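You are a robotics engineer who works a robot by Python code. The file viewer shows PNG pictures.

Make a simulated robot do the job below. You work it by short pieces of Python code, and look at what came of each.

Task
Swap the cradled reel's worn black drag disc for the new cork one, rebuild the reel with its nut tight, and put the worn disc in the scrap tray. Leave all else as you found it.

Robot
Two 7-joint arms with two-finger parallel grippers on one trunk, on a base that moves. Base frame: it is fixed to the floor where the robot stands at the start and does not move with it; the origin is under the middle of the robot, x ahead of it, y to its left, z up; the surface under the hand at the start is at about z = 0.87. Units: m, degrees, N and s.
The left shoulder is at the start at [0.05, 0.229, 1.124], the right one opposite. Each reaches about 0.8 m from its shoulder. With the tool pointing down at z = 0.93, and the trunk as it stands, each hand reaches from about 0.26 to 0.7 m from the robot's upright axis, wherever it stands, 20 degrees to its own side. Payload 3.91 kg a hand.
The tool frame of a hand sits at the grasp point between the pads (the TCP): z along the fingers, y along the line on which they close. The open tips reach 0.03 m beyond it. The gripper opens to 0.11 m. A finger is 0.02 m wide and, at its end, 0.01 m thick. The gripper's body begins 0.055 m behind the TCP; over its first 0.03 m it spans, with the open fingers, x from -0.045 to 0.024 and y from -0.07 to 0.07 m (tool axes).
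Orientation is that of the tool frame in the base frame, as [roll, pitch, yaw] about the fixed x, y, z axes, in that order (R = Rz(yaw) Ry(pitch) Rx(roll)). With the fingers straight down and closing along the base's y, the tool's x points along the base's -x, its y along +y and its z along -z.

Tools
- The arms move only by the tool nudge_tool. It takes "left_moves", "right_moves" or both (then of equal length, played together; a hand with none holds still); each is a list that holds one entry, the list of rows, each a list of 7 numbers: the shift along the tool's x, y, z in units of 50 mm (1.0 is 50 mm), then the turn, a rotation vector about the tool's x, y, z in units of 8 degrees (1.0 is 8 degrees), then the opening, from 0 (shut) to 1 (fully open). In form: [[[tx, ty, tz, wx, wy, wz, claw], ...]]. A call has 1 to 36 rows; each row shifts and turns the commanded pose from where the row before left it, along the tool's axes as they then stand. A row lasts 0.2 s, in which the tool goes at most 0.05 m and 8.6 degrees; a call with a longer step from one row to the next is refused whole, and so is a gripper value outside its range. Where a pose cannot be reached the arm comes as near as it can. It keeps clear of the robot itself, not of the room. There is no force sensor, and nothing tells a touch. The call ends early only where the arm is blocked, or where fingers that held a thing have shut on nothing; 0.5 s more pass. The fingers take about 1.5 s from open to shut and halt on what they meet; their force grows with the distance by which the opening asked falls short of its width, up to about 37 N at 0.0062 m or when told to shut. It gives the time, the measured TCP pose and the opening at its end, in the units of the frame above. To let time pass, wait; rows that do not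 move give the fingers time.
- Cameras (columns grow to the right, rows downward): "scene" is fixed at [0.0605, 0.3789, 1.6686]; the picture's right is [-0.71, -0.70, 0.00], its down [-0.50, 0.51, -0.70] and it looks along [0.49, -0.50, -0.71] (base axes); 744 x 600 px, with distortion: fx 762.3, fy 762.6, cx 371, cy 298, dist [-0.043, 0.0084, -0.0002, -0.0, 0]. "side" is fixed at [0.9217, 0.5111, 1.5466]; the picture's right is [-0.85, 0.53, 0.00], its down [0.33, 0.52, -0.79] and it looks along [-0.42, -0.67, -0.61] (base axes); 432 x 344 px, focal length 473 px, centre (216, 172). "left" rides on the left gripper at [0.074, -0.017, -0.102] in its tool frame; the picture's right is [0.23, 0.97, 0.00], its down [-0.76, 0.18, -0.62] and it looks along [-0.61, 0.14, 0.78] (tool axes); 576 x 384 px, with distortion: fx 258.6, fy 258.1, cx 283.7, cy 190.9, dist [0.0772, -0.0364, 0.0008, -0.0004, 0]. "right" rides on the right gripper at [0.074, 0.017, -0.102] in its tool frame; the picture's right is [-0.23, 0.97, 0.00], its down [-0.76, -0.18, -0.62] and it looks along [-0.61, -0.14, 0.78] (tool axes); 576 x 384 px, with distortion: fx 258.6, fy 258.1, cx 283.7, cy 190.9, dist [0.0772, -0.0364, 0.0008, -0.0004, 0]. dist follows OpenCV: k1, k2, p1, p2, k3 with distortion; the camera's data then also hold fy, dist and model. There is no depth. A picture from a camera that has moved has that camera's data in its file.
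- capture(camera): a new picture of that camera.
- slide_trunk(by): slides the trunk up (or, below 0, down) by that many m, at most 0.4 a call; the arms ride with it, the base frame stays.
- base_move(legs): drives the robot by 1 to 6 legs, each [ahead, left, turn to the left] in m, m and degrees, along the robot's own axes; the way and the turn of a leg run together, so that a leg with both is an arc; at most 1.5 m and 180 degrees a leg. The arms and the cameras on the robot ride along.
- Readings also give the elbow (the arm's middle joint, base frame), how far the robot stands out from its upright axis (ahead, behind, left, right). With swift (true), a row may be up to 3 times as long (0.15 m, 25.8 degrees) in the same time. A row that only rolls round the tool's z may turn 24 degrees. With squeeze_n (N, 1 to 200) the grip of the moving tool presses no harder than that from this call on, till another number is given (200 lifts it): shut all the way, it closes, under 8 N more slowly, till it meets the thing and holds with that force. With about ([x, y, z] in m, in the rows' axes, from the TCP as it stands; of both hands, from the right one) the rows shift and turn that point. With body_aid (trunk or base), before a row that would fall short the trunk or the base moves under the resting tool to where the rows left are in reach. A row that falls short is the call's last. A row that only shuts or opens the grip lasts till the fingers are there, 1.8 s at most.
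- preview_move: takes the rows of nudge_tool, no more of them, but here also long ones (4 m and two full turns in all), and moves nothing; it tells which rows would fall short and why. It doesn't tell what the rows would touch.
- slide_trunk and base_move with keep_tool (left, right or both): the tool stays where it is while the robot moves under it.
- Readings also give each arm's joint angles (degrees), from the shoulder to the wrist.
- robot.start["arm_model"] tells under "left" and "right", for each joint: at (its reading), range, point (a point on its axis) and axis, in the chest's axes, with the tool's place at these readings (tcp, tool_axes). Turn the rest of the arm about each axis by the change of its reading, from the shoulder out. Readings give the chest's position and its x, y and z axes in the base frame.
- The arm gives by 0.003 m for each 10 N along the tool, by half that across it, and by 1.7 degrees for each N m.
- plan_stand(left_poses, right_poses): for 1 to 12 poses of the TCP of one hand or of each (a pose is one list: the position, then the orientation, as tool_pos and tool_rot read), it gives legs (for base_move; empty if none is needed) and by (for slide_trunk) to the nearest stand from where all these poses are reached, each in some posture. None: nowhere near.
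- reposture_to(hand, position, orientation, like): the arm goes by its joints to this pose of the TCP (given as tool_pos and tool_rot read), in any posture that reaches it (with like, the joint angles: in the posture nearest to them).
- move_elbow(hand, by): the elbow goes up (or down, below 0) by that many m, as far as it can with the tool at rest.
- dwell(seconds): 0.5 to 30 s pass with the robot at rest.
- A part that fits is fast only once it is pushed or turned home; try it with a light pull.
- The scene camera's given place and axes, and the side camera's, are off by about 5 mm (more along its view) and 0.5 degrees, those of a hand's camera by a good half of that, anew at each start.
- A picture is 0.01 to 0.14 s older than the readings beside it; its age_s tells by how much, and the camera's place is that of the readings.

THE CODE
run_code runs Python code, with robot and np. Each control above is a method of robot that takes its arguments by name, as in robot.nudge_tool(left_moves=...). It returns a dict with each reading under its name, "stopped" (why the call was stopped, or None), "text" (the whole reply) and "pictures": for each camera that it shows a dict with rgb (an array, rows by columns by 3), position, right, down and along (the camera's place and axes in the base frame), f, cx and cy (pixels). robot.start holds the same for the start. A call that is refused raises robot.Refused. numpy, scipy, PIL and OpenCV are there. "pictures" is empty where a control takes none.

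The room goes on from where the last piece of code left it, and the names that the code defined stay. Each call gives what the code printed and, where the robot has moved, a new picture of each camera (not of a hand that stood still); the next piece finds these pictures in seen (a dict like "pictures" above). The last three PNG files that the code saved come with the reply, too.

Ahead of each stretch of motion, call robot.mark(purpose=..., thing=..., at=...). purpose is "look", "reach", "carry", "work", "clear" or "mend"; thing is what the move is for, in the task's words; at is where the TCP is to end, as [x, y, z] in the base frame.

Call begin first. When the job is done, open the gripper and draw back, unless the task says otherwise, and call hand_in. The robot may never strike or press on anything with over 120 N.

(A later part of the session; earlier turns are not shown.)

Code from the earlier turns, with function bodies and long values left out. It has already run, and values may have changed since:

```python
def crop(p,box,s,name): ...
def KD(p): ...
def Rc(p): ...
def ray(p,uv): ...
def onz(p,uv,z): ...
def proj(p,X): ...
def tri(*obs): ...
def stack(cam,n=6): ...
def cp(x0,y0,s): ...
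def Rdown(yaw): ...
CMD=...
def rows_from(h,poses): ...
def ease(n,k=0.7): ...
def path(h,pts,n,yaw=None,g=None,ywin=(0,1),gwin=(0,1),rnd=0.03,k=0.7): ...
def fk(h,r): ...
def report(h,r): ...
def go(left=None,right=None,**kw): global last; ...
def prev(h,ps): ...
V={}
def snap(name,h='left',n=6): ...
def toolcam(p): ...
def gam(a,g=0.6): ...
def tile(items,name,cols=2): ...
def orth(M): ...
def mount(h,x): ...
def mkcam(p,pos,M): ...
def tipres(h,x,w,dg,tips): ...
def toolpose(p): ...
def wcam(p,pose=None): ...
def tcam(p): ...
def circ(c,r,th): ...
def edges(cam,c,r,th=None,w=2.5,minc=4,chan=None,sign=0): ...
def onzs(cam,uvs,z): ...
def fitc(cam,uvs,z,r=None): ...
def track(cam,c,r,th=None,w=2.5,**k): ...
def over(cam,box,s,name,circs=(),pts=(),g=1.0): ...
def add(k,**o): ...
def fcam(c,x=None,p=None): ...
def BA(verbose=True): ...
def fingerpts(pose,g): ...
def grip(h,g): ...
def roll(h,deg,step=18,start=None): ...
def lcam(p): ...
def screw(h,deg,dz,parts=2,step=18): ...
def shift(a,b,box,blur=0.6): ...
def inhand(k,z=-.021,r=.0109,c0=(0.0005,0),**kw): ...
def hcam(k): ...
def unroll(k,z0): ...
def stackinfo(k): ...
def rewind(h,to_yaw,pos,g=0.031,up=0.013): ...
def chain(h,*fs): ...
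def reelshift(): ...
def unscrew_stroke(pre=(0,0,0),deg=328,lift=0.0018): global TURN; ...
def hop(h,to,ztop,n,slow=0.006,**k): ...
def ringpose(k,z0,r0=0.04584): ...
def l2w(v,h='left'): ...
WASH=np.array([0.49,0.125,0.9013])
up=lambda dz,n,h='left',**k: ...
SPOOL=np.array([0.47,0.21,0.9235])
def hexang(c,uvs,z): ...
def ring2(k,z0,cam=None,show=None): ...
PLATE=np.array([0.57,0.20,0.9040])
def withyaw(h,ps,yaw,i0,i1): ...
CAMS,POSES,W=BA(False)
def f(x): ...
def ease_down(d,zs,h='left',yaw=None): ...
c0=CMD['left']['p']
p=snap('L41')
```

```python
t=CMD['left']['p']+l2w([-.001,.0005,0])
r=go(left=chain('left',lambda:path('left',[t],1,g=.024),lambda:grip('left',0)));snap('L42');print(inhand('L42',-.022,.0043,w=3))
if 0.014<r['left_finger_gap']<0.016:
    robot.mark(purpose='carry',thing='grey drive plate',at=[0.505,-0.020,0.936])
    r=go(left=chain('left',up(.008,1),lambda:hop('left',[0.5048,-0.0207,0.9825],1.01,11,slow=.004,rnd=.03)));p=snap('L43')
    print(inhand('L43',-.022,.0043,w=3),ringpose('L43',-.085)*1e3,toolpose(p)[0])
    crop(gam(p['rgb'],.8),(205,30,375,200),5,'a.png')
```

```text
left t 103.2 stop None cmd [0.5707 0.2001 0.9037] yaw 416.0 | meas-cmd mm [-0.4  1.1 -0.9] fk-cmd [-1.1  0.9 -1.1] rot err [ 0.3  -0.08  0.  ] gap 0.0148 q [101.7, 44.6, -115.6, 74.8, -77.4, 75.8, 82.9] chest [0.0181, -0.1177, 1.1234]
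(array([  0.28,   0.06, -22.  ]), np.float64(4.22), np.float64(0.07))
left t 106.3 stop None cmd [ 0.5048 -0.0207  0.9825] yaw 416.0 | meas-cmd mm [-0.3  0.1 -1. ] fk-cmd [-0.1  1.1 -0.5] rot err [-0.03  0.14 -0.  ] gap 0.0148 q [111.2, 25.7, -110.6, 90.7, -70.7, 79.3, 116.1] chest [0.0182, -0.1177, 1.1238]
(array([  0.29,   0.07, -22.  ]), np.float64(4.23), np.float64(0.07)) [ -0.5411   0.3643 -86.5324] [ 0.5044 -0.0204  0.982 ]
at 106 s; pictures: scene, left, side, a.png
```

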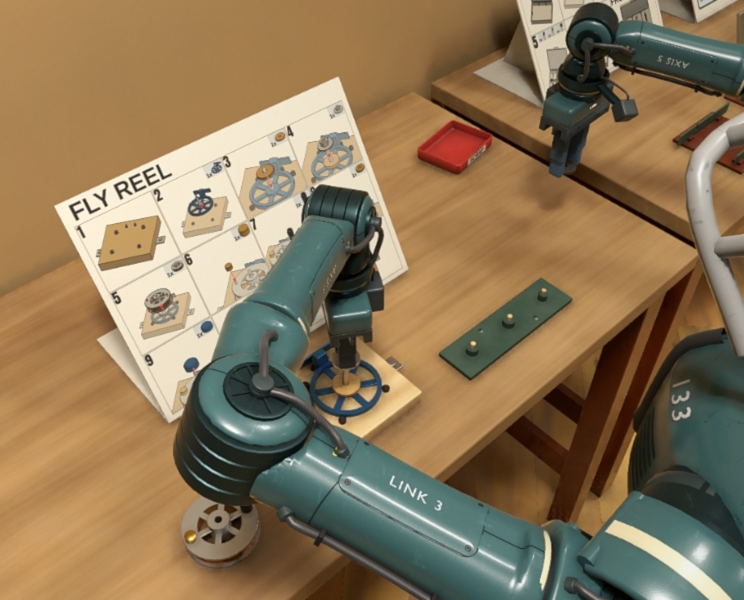

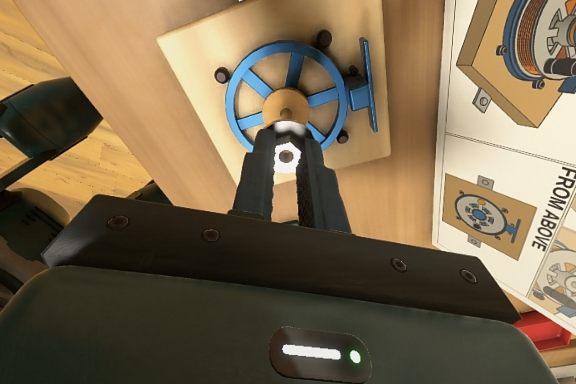

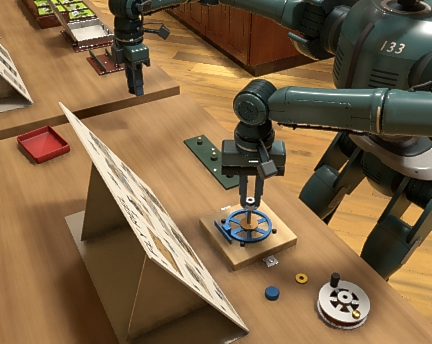

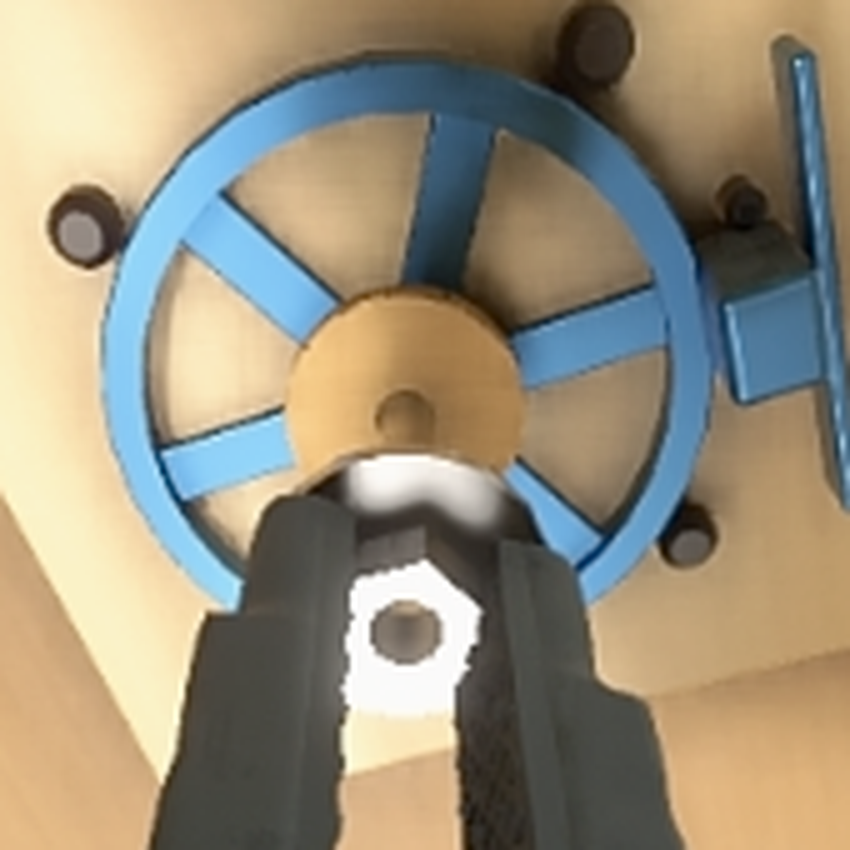

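```python
r=go(left=ease_down((-.0007,.0001),(.001,.004,.007,.010,.0125,.0145,.0165,.0185)));p=snap('L44')
print(inhand('L44',-.022,.0043,w=1.5),ringpose('L44',-.067)*1e3,toolpose(p)[0])
tile([(gam(V['L43']['rgb'],.8),(245,90,330,190),7),(gam(V['L44']['rgb'],.8),(245,90,330,190),7)],'a.png')
```

```text
left t 108.2 stop None cmd [ 0.5053 -0.0202  0.964 ] yaw 416.0 | meas-cmd mm [ 0.2  0.2 -0.3] fk-cmd [ 0.1  0.6 -0.2] rot err [-0.03  0.14 -0.  ] gap 0.0148 q [109.4, 25.6, -111.4, 90.9, -72.2, 77.5, 116.2] chest [0.0181, -0.1177, 1.1238]
(array([  0.32,   0.05, -22.  ]), np.float64(4.24), np.float64(0.07)) [  1.0723  -0.1609 -67.2873] [ 0.5054 -0.0197  0.964 ]
at 108 s; pictures: scene, left, side, a.png
```

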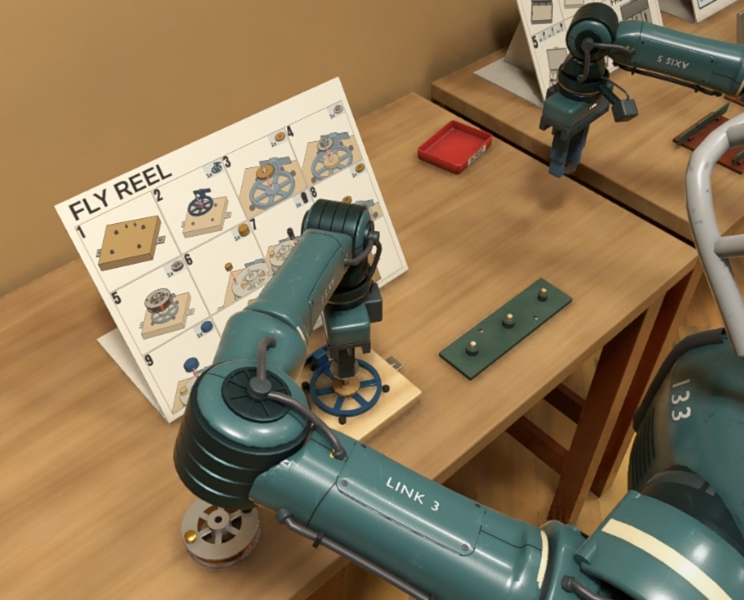

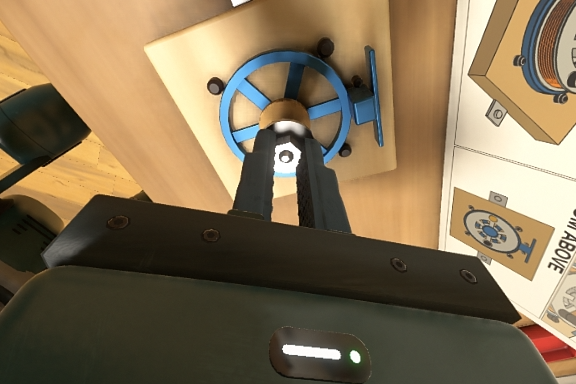

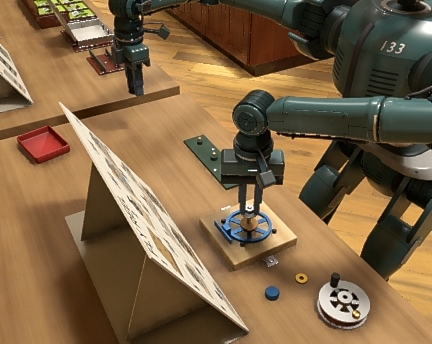

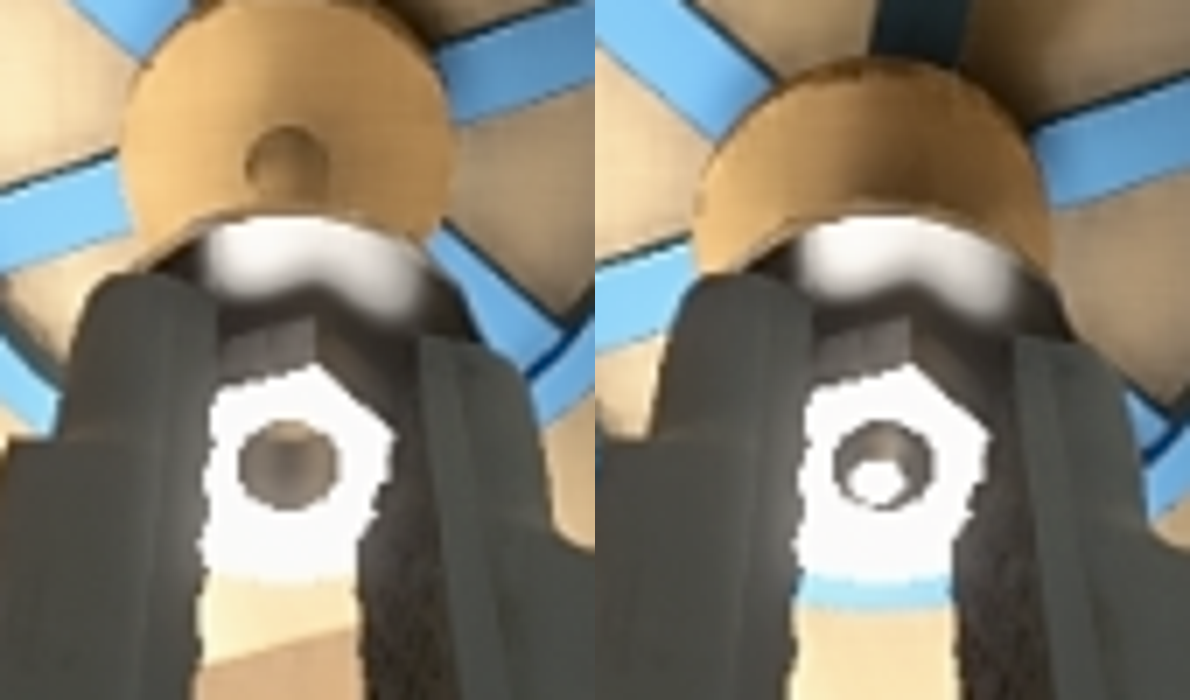

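```python
c0=CMD['left']['p']+l2w([.0003,-.0002,0])
r=go(left=path('left',[[c0[0],c0[1],0.9350]],8,k=.9));p=snap('L45')
print(ringpose('L45',-.038)*1e3,ring2('L45',-.038)*1e3,toolpose(p)[0],'| before',ring2('L29',-.038)*1e3,toolpose(V['L29'])[0])
tile([(gam(V['L29']['rgb'],.8),(195,35,375,215),3.8),(gam(V['L45']['rgb'],.8),(195,35,375,215),3.8)],'c.png',2)
```

```text
left t 110.2 stop None cmd [ 0.5049 -0.0203  0.935 ] yaw 416.0 | meas-cmd mm [0.7 0.4 1.3] fk-cmd [0.3 1.4 0.5] rot err [-0.03  0.14 -0.  ] gap 0.0148 q [106.7, 25.4, -112.8, 91.2, -74.6, 74.8, 116.9] chest [0.018, -0.1178, 1.1239]
[  1.1639  -0.0347 -39.4582] [  1.4045   0.026  -39.4924] [ 0.5052 -0.0192  0.9358] | before [  1.4976   0.2712 -39.3594] [ 0.5055 -0.0198  0.9356]
at 110 s; pictures: scene, left, side, c.png
```

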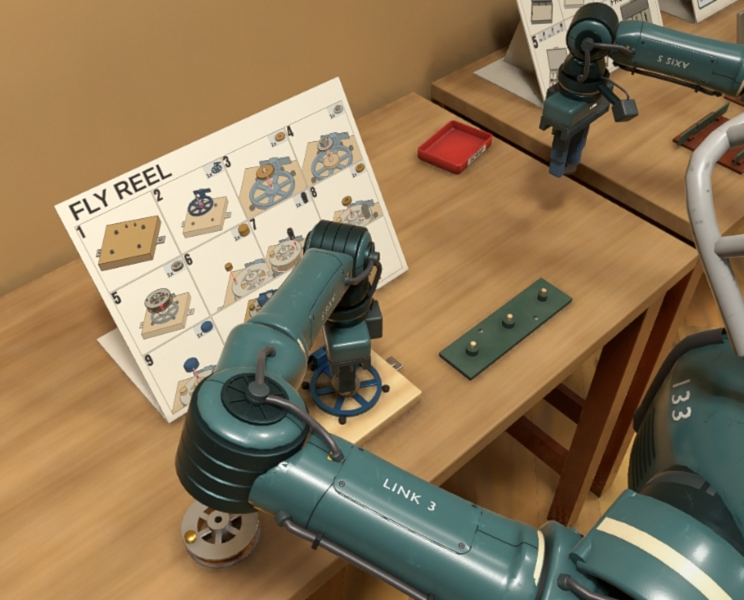

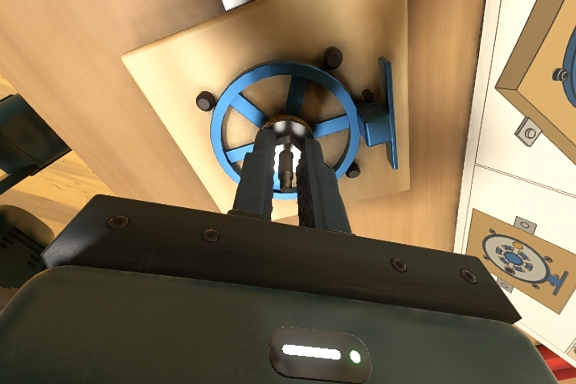

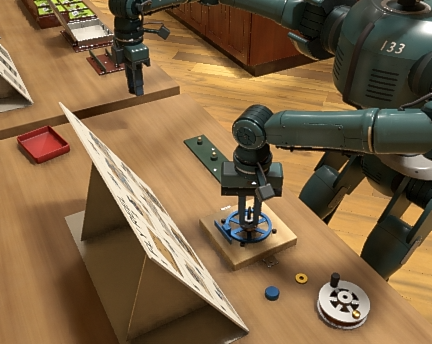

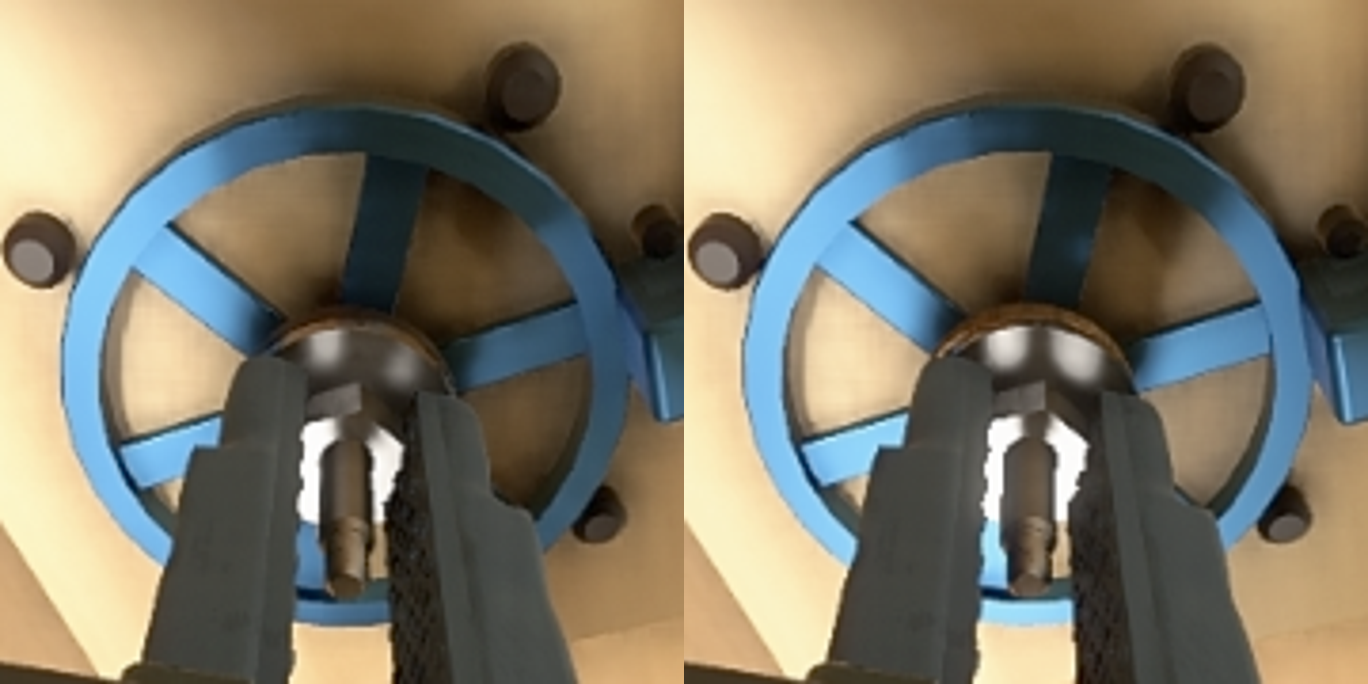

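```python
robot.mark(purpose='clear',thing='grey drive plate',at=[0.505,-0.02,0.99])
r=go(left=grip('left',0.032));snap('L46')
robot.mark(purpose='reach',thing='spool',at=SPOOL.tolist())
r=go(left=hop('left',SPOOL,1.01,13,yaw=442,ywin=(.25,.7),rnd=.025));p=snap('L47');V['sc47'],V['sd47']=stack('scene'),stack('side')
for k in('L26','L47'):print(inhand(k,-.0215,.012,c0=(0,0),w=3),inhand(k,-.0325,.0425,w=2),toolpose(V[k])[0])
tile([(gam(V['L28']['rgb'],.8),(245,105,330,200),8),(gam(V['L46']['rgb'],.8),(245,105,330,200),8)],'a.png')
tile([(gam(V['L27']['rgb'],.8),(195,35,375,215),3.8),(gam(V['L47']['rgb'],.8),(195,35,375,215),3.8)],'c.png',2)
```

```text
left t 110.8 stop None cmd [ 0.5049 -0.0203  0.935 ] yaw 416.0 | meas-cmd mm [0.7 0.6 1.3] fk-cmd [0.4 1.4 0.3] rot err [-0.03  0.14 -0.  ] gap 0.0323 q [106.7, 25.4, -112.8, 91.2, -74.6, 74.8, 116.9] chest [0.0181, -0.1178, 1.1238]
left t 114.2 stop None cmd [0.47   0.21   0.9235] yaw 442.0 | meas-cmd mm [-1.2  1.8 -0.1] fk-cmd [-1.5  3.1 -1.1] rot err [-0.28  0.14  0.3 ] gap 0.0323 q [113.4, 61.6, -122.1, 102.7, -81.5, 76.7, 119.6] chest [0.0182, -0.1177, 1.1235]
(array([ -0.48,  -0.23, -21.5 ]), np.float64(11.84), np.float64(0.07)) (array([  0.56,   0.21, -32.5 ]), np.float64(42.43), np.float64(0.18)) [0.4697 0.211  0.9226]
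(array([  0.19,   0.58, -21.5 ]), np.float64(11.81), np.float64(0.07)) (array([  0.91,   0.87, -32.5 ]), np.float64(42.36), np.float64(0.1)) [0.4685 0.2121 0.9232]
at 114 s; pictures: scene, left, side, a.png, c.png
```

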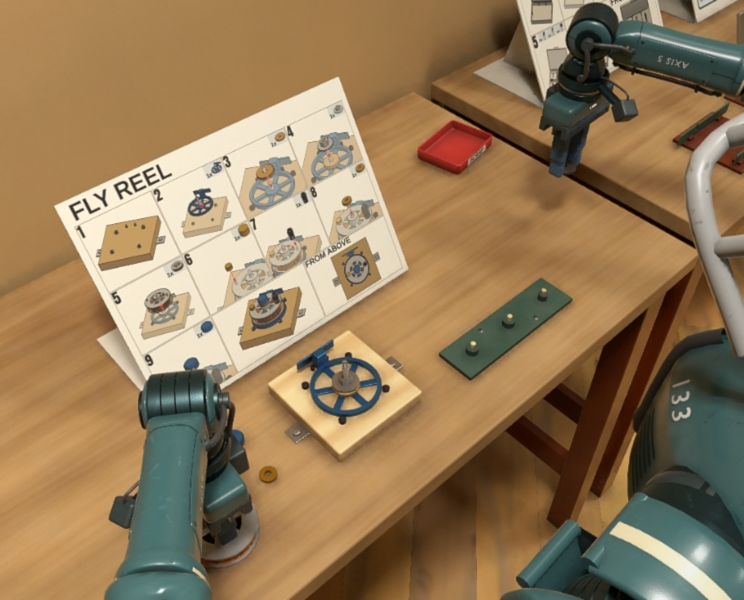

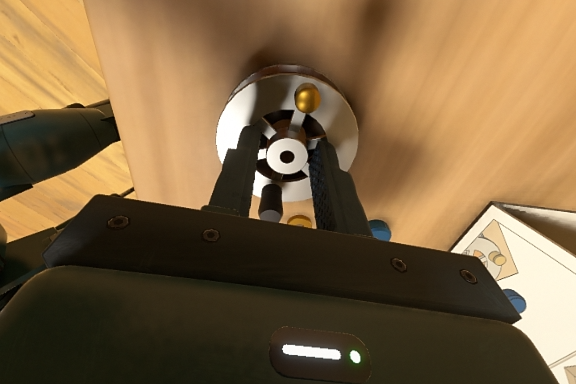

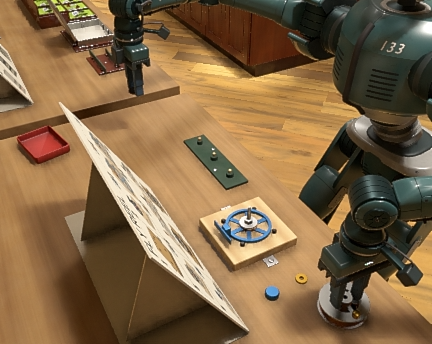

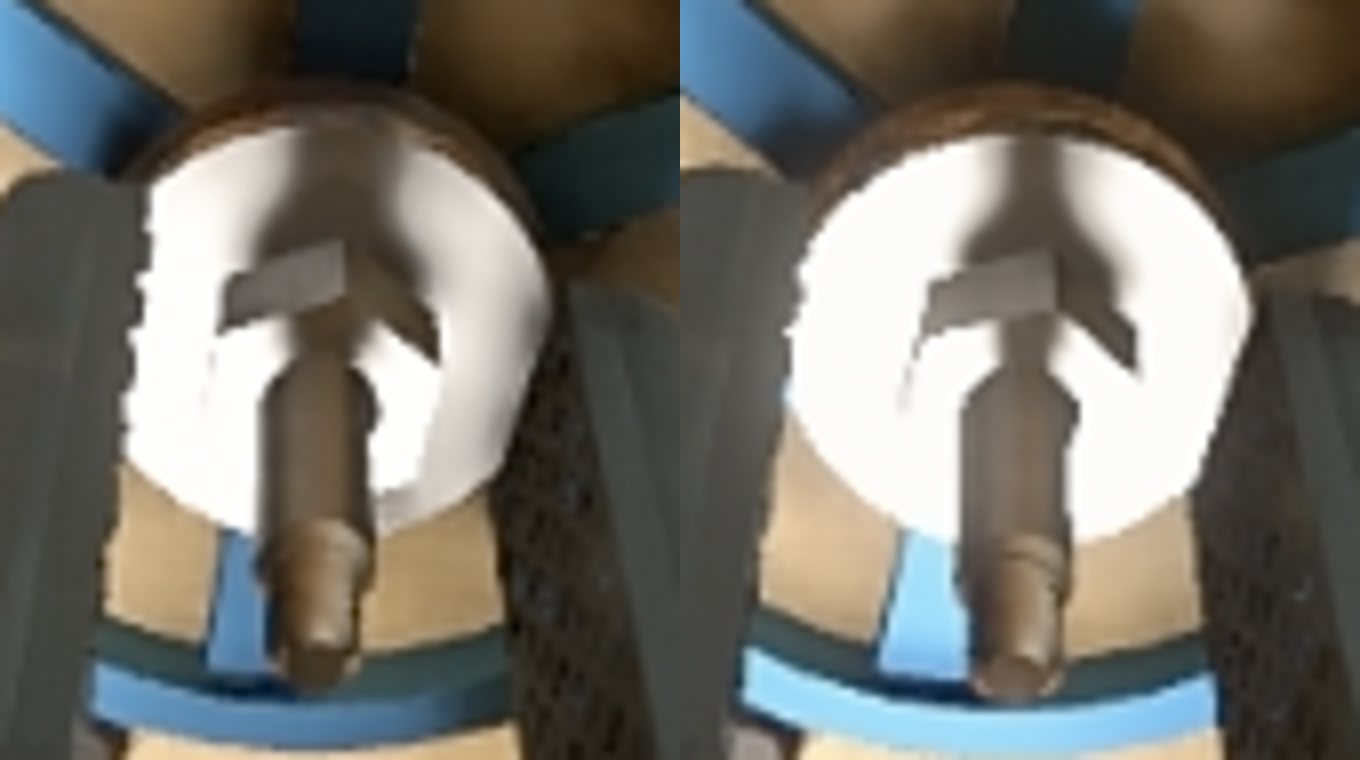

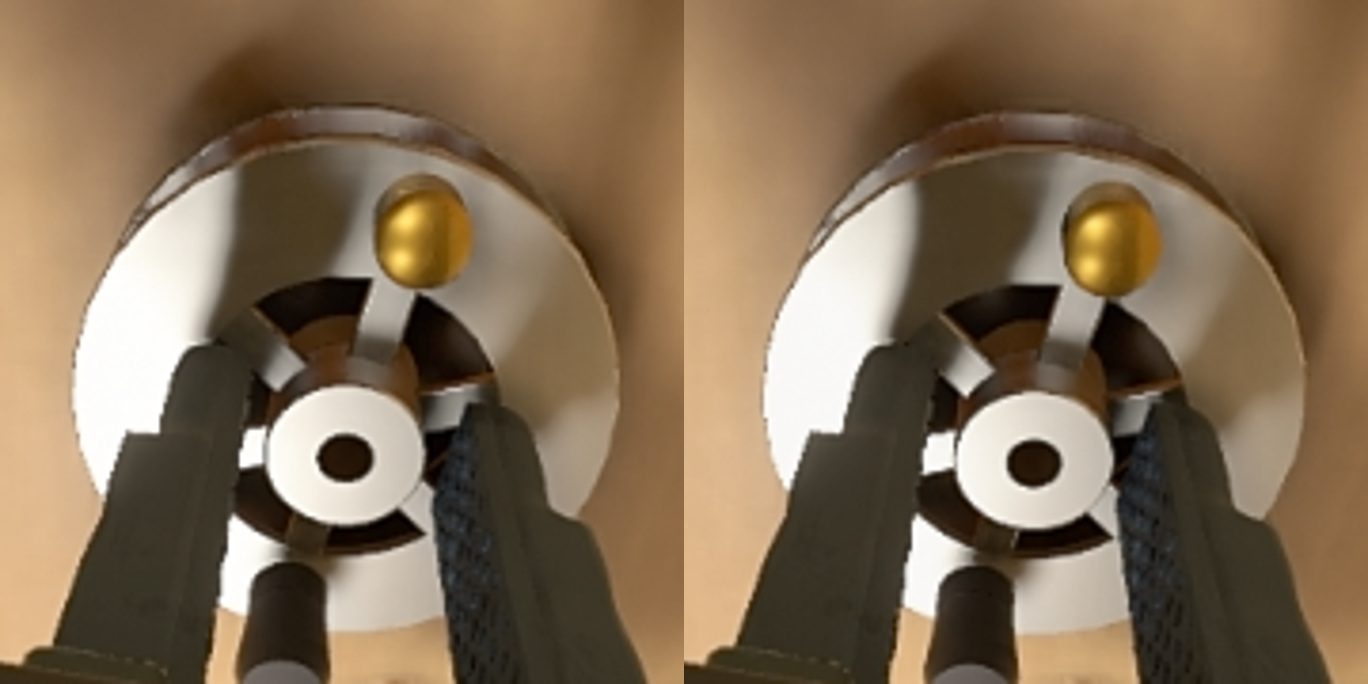

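```python
c=hcam('L22');q=cp(195,35,7);X=onzs(c,[q(683,520),q(762,540)],-.0325).mean(0)-[.00065,-.00018,0]
sd_=np.degrees(np.arctan2(X[1],X[0]))%360-180;print('spool spoke against hand',sd_)
q=cp(245,105,8);print('hex',hexang(hcam('L46'),[q(922-680,338),q(1057-680,308),q(1140-680,382)],-.022))
print('spool at start',np.degrees(np.arctan2(*(W['nut']-W['handle'])[1::-1])))
t=CMD['left']['p']+l2w([.0004,.0007,0])
r=go(left=chain('left',lambda:path('left',[t],1,g=.029),lambda:grip('left',0)));snap('L48')
YS=float(np.clip(446-sd_,442,448));print(YS)
if 0.022<r['left_finger_gap']<0.025:
    robot.mark(purpose='carry',thing='spool',at=[0.505,-0.020,0.953])
    r=go(left=chain('left',up(.008,1),lambda:hop('left',[0.5048,-0.0205,0.9875],1.035,14,slow=.008,rnd=.025,yaw=YS,ywin=(.2,.7))));p=snap('L49');V['sc49'],V['sd49']=stack('scene'),stack('side')
    for k,z in(('L23',-.055),('L25',-.119),('L49',-.09)):print(inhand(k,-.0215,.012,c0=(0,0),w=3),inhand(k,-.0325,.0425,w=2),ringpose(k,z)*1e3,toolpose(V[k])[0])
    tile([(V['L25']['rgb'],(195,15,395,215),3.5),(V['L49']['rgb'],(195,15,395,215),3.5),(gam(V['sc49']['rgb'],.7),(295,315,405,430),6),(gam(V['sd49']['rgb'],.7),(205,170,290,255),8.2)],'c.png',2)
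```

```text
spool spoke against hand -3.4032346641435254
hex (array([0.37, 0.78, 9.06]), np.float64(-0.5), np.float64(0.44946118204184055))
spool at start 87.63958793190625
left t 114.9 stop None cmd [0.4706 0.2095 0.9235] yaw 442.0 | meas-cmd mm [-1.2  0.4 -0.4] fk-cmd [-1.5  0.8 -0.9] rot err [-0.28  0.14  0.3 ] gap 0.0237 q [113.3, 61.2, -122.0, 102.7, -81.4, 76.6, 119.9] chest [0.0181, -0.1177, 1.1235]
448.0
left t 118.6 stop None cmd [ 0.5048 -0.0205  0.9875] yaw 448.0 | meas-cmd mm [0.1 0.7 0.5] fk-cmd [0.4 0.4 0. ] rot err [-0.11 -0.3   0.  ] gap 0.0237 q [113.5, 25.1, -112.7, 90.7, -68.6, 78.2, 147.5] chest [0.019, -0.1177, 1.1231]
(array([ -0.4 ,  -0.24, -21.5 ]), np.float64(11.82), np.float64(0.08)) (array([  0.51,   0.3 , -32.5 ]), np.float64(42.49), np.float64(0.15)) [  0.6903  -0.0822 -54.0699] [ 0.5064 -0.0206  0.9535]
(array([ -0.44,  -0.22, -21.5 ]), np.float64(11.8), np.float64(0.07)) (array([  0.54,   0.32, -32.5 ]), np.float64(42.46), np.float64(0.19)) [   0.9739    0.486  -117.4206] [ 0.5044 -0.0204  1.0174]
(array([ -0.21,  -0.26, -21.5 ]), np.float64(11.77), np.float64(0.08)) (array([  0.68,   0.28, -32.5 ]), np.float64(42.4), np.float64(0.2)) [ -0.4908   0.7063 -89.3857] [ 0.5052 -0.0205  0.9878]
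at 119 s; pictures: scene, left, side, c.png
```

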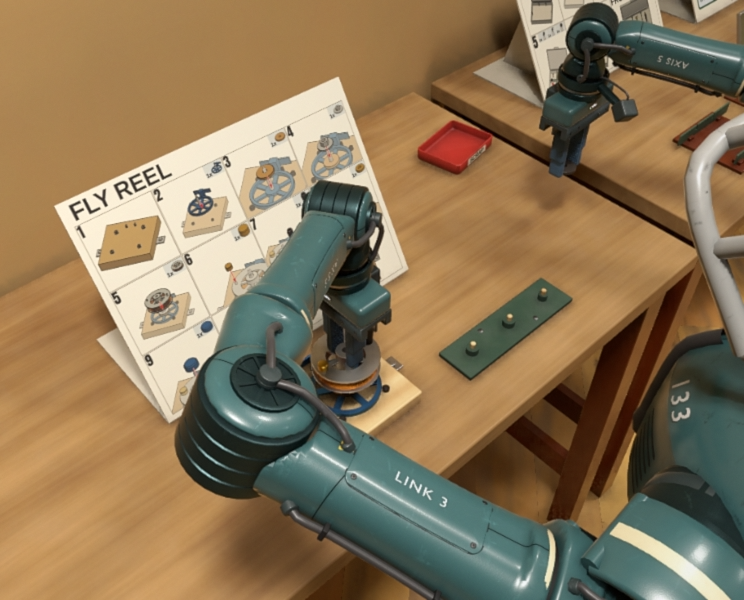

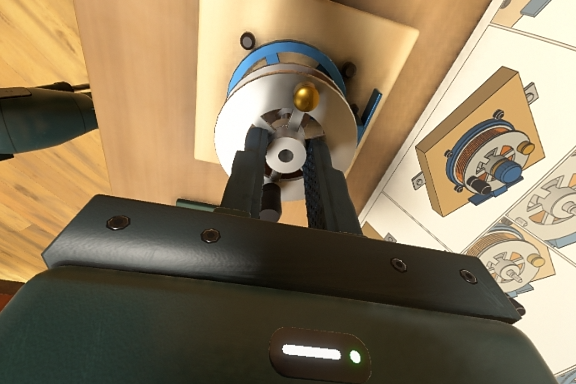

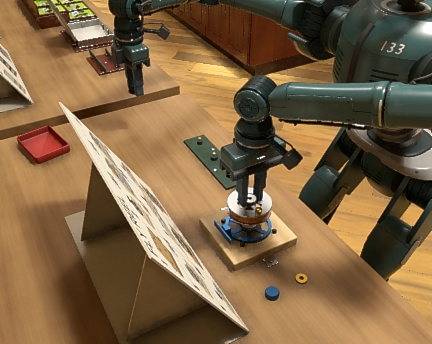

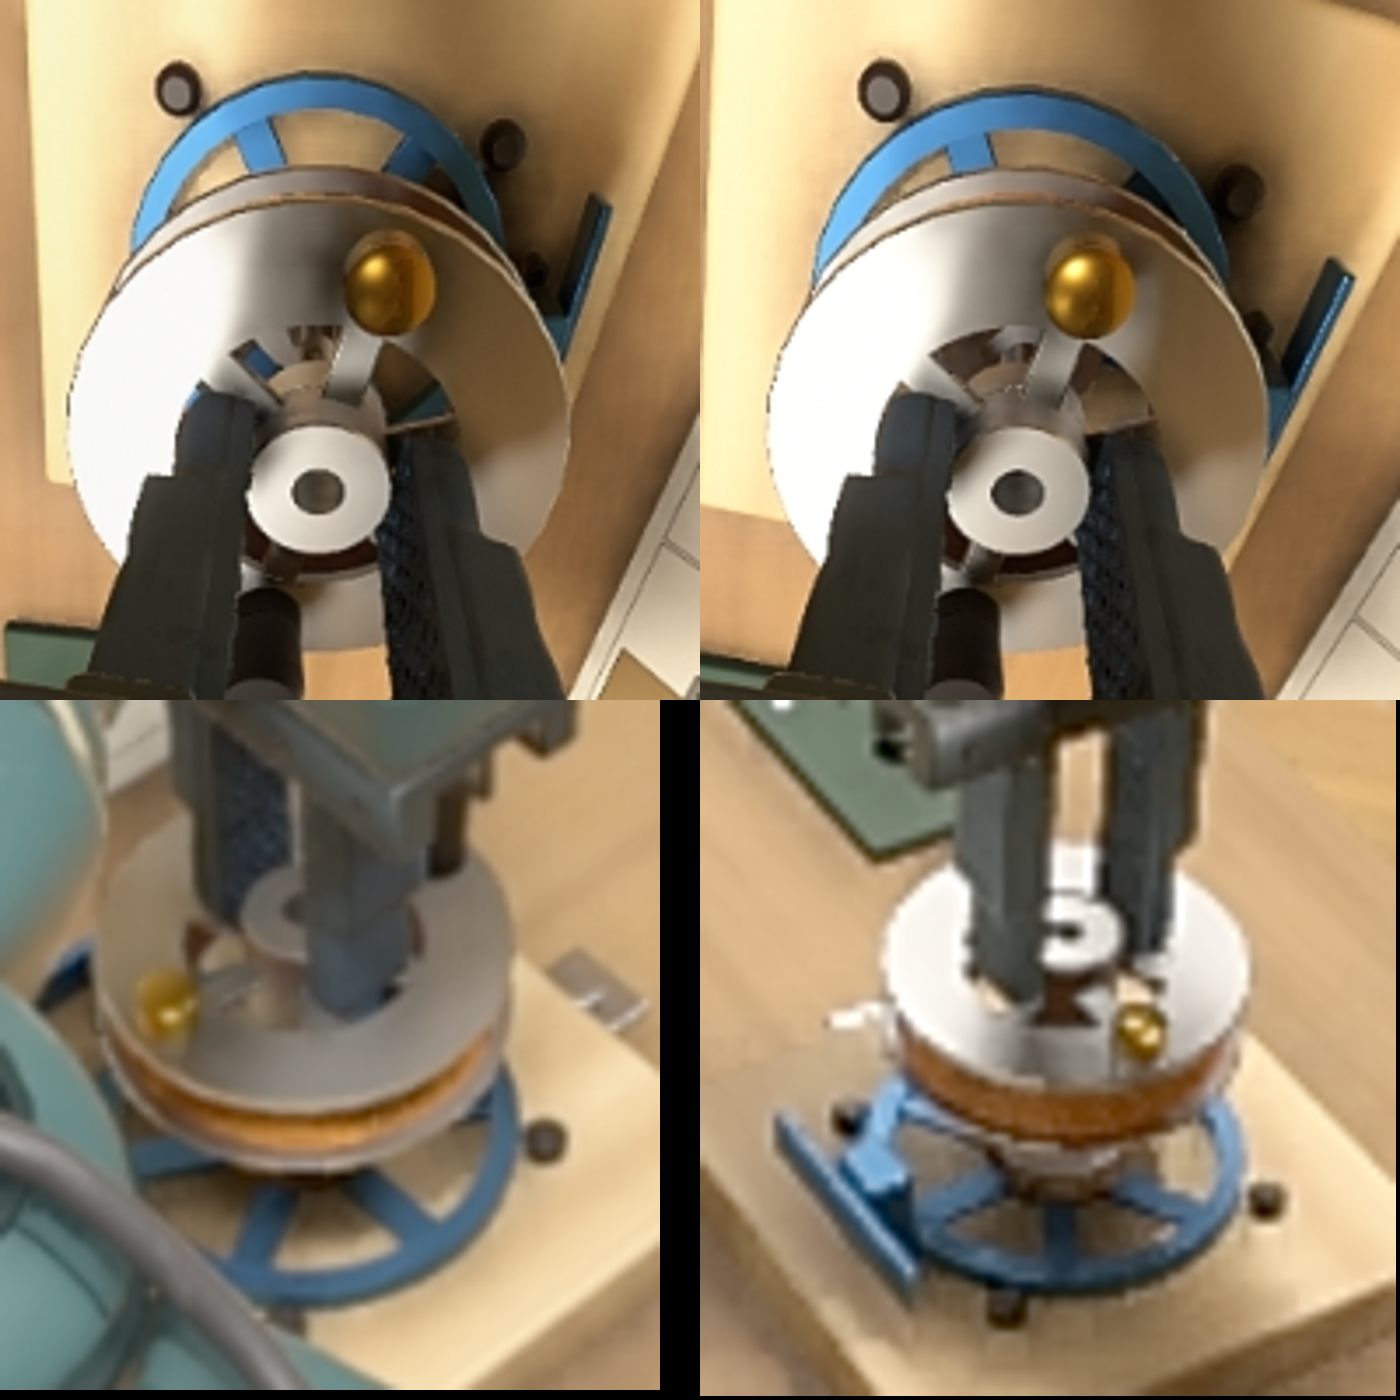

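```python
r=go(left=ease_down((-.0010,.0004),(.001,.004,.007,.010,.0125,.015,.0175,.020),yaw=446.5));p=snap('L50')
k='L50';print(inhand(k,-.0215,.012,c0=(0,0),w=3),inhand(k,-.0325,.0425,w=2),ringpose(k,-.07)*1e3,toolpose(V[k])[0])
tile([(V['L49']['rgb'],(195,15,395,215),3.5),(V['L50']['rgb'],(195,15,395,215),3.5)],'c.png',2)
```

```text
left t 120.6 stop None cmd [ 0.5052 -0.0195  0.9675] yaw 446.5 | meas-cmd mm [1.8 2.5 0.4] fk-cmd [ 0.7  1.6 -0.5] rot err [-0.11 -0.19  0.3 ] gap 0.0237 q [111.5, 25.3, -113.6, 91.2, -70.5, 76.3, 146.4] chest [0.0189, -0.1178, 1.1231]
(array([ -0.23,  -0.25, -21.5 ]), np.float64(11.79), np.float64(0.11)) (array([  0.47,   0.15, -32.5 ]), np.float64(42.42), np.float64(0.12)) [  1.3499   0.0484 -67.5165] [ 0.5062 -0.018   0.9677]
at 121 s; pictures: scene, left, side, c.png
```

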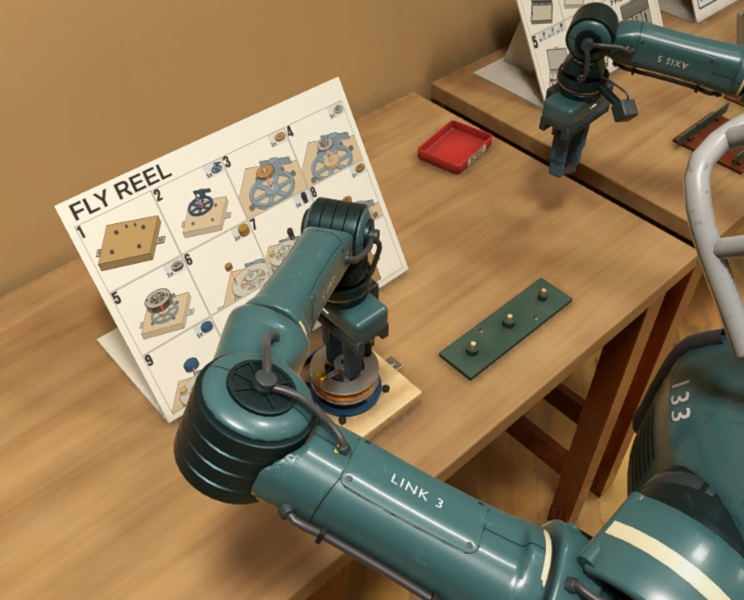

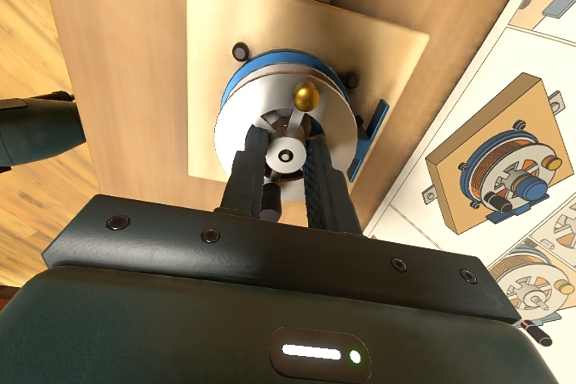

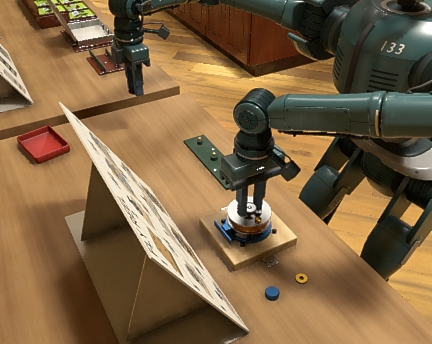

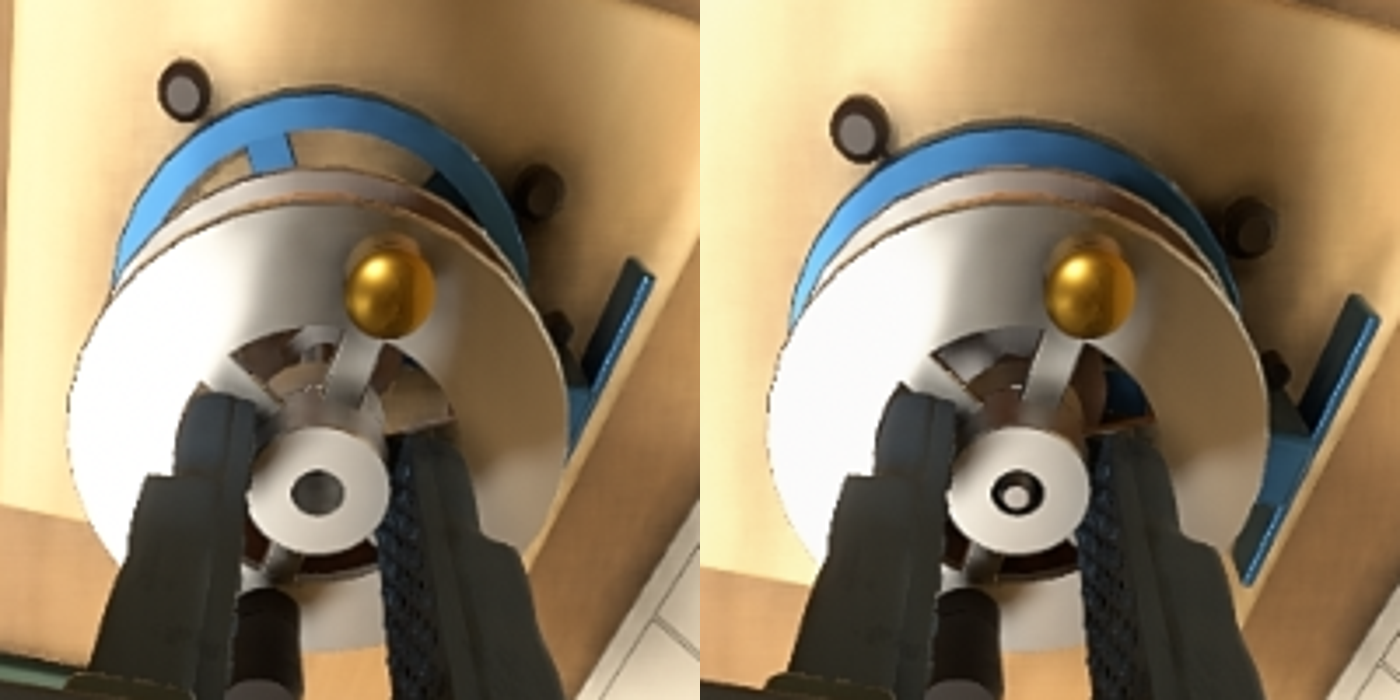

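```python
r=go(left=ease_down((.0005,0),(.002,.004,.0055,.007,.0085,.010)));p=snap('L51')
k='L51';rp=ringpose(k,-.06);hb=inhand(k,-.0215,.012,c0=(0,0),w=3);print(hb,rp*1e3,toolpose(V[k])[0])
if toolpose(V[k])[0][2]<0.9588 and abs(hb[0][0]+.22)<.3:
    r=go(left=ease_down((0,0),(.002,.004,.0055)));p=snap('L52')
    k='L52';print(inhand(k,-.0215,.012,c0=(0,0),w=3),ringpose(k,-.055)*1e3,toolpose(V[k])[0])
tile([(V['L23']['rgb'],(195,15,395,215),3.5),(V[k]['rgb'],(195,15,395,215),3.5),(V['L23']['rgb'],(255,125,320,190),10.7),(V[k]['rgb'],(255,125,320,190),10.7)],'c.png',2)
```

```text
left t 122.2 stop None cmd [ 0.5052 -0.02    0.9575] yaw 446.5 | meas-cmd mm [ 0.9  1.2 -0.1] fk-cmd [ 0.7  1.1 -1.3] rot err [-0.11 -0.19  0.3 ] gap 0.0237 q [110.5, 25.1, -114.1, 91.4, -71.4, 75.1, 146.8] chest [0.019, -0.1177, 1.1231]
(array([ -0.25,  -0.28, -21.5 ]), np.float64(11.82), np.float64(0.07)) [  1.0331   0.3106 -58.0473] [ 0.5058 -0.0194  0.9571]
left t 123.2 stop None cmd [ 0.5052 -0.02    0.952 ] yaw 446.5 | meas-cmd mm [1.9 0.8 0.7] fk-cmd [0.9 1.  0.6] rot err [-0.01 -0.2   0.3 ] gap 0.0237 q [110.1, 24.9, -114.3, 91.2, -71.6, 74.9, 146.9] chest [0.0188, -0.1177, 1.1232]
(array([ -0.22,  -0.27, -21.5 ]), np.float64(11.81), np.float64(0.11)) [  0.9688  -0.2216 -54.0854] [ 0.5067 -0.0195  0.9534]
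at 123 s; pictures: scene, left, side, c.png
```

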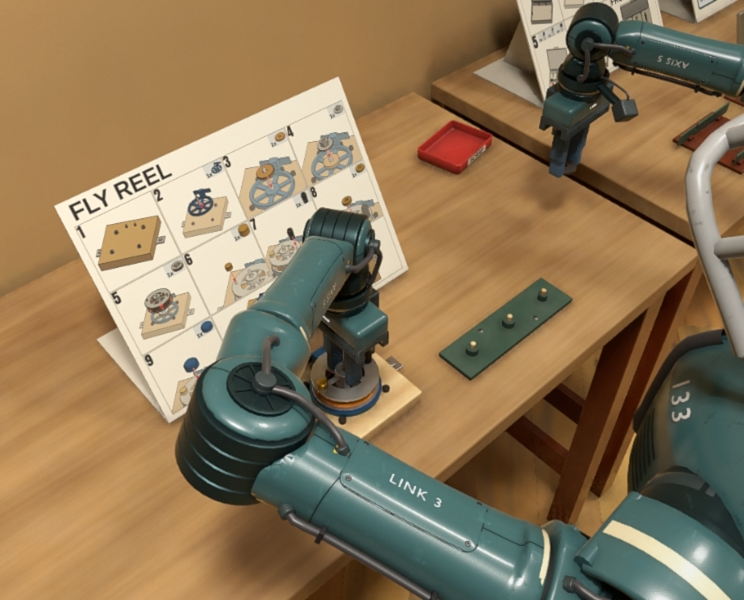

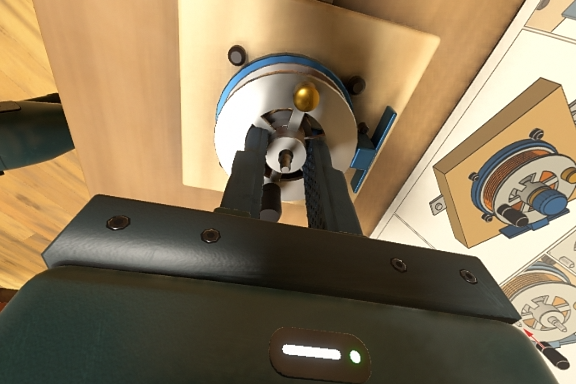

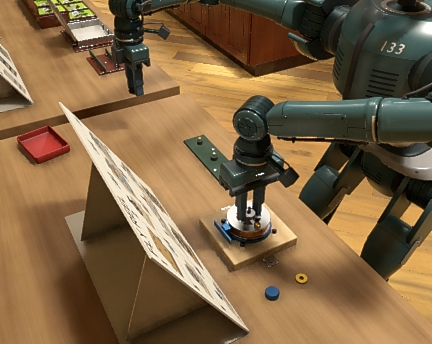

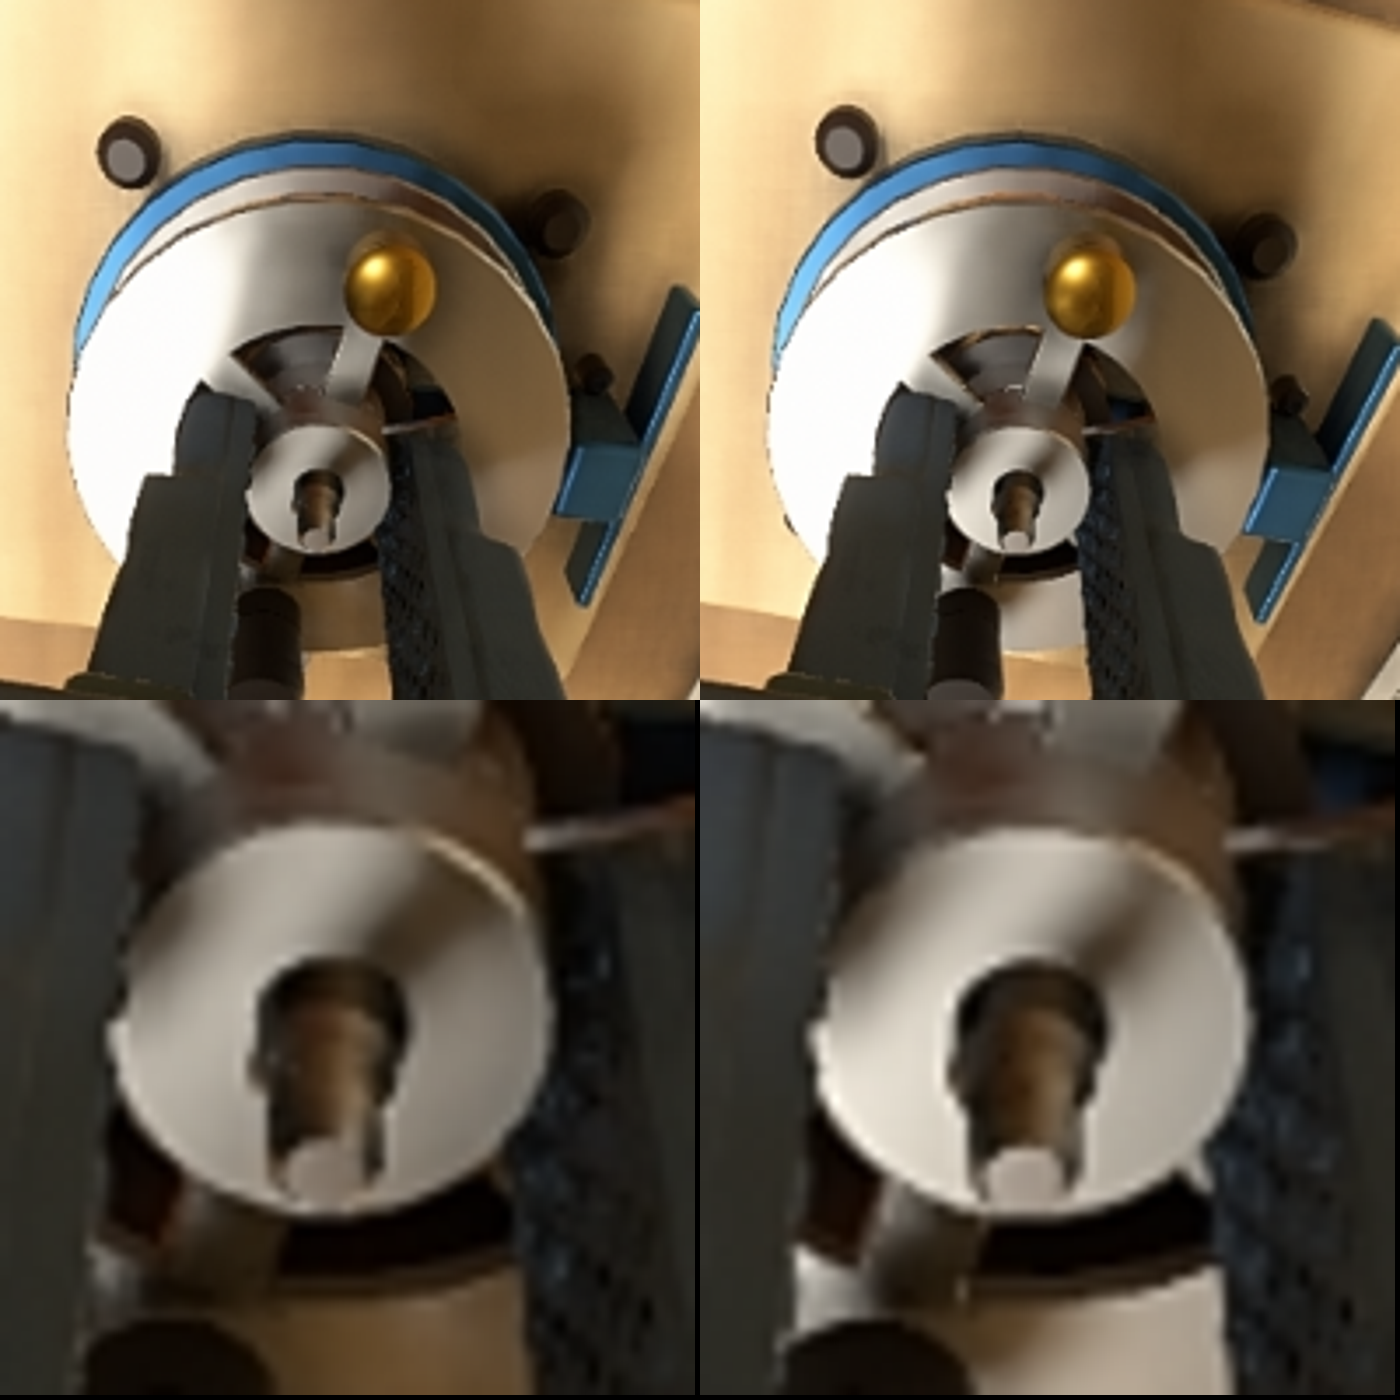

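```python
robot.mark(purpose='clear',thing='spool',at=[0.505,-0.02,0.995])
r=go(left=grip('left',0.031));snap('L53');print(inhand('L53',-.0215,.012,c0=(0,0),w=3),ringpose('L53',-.055)*1e3)
robot.mark(purpose='reach',thing='brass washer',at=WASH.tolist())
r=go(left=hop('left',WASH+[-.0003,.0003,.0003],1.01,12,yaw=450,ywin=(.25,.7),rnd=.025));p=snap('L54');V['sc54'],V['sd54']=stack('scene'),stack('side')
for k in('L21','L54'):print(inhand(k,-.027,.0105,c0=(0,0),w=3),inhand(k,-.027,.0043,c0=(0,0),w=3),toolpose(V[k])[0])
tile([(gam(V['L54']['rgb'],.7),(235,100,335,200),4.8),(gam(V['sc54']['rgb'],.7),(305,335,395,425),5.3),(gam(V['sd54']['rgb'],.7),(210,188,280,255),6.8)],'c.png',3)
```

```text
left t 123.7 stop None cmd [ 0.5052 -0.02    0.952 ] yaw 446.5 | meas-cmd mm [ 1.1  1.5 -0.8] fk-cmd [ 0.6  0.7 -1. ] rot err [-0.01 -0.2   0.3 ] gap 0.031 q [110.0, 24.9, -114.4, 91.3, -71.7, 74.7, 146.9] chest [0.0189, -0.1178, 1.1231]
(array([  0.26,  -0.04, -21.5 ]), np.float64(11.96), np.float64(0.07)) [  0.7343  -0.1887 -52.7231]
left t 126.8 stop None cmd [0.4897 0.1253 0.9016] yaw 450.0 | meas-cmd mm [ 0.7 -0.2  0.1] fk-cmd [1.7 1.2 0.3] rot err [0.1 0.  0.1] gap 0.031 q [108.8, 47.0, -121.4, 100.2, -80.0, 70.9, 138.3] chest [0.0196, -0.1171, 1.1243]
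(array([ -0.72,  -0.09, -27.  ]), np.float64(10.4), np.float64(0.06)) (array([ -0.66,  -0.06, -27.  ]), np.float64(4.31), np.float64(0.06)) [0.4889 0.1255 0.9018]
(array([ -0.7 ,  -1.31, -27.  ]), np.float64(10.33), np.float64(0.06)) (array([ -0.64,  -1.29, -27.  ]), np.float64(4.3), np.float64(0.06)) [0.4911 0.1258 0.9019]
at 127 s; pictures: scene, left, side, c.png
```

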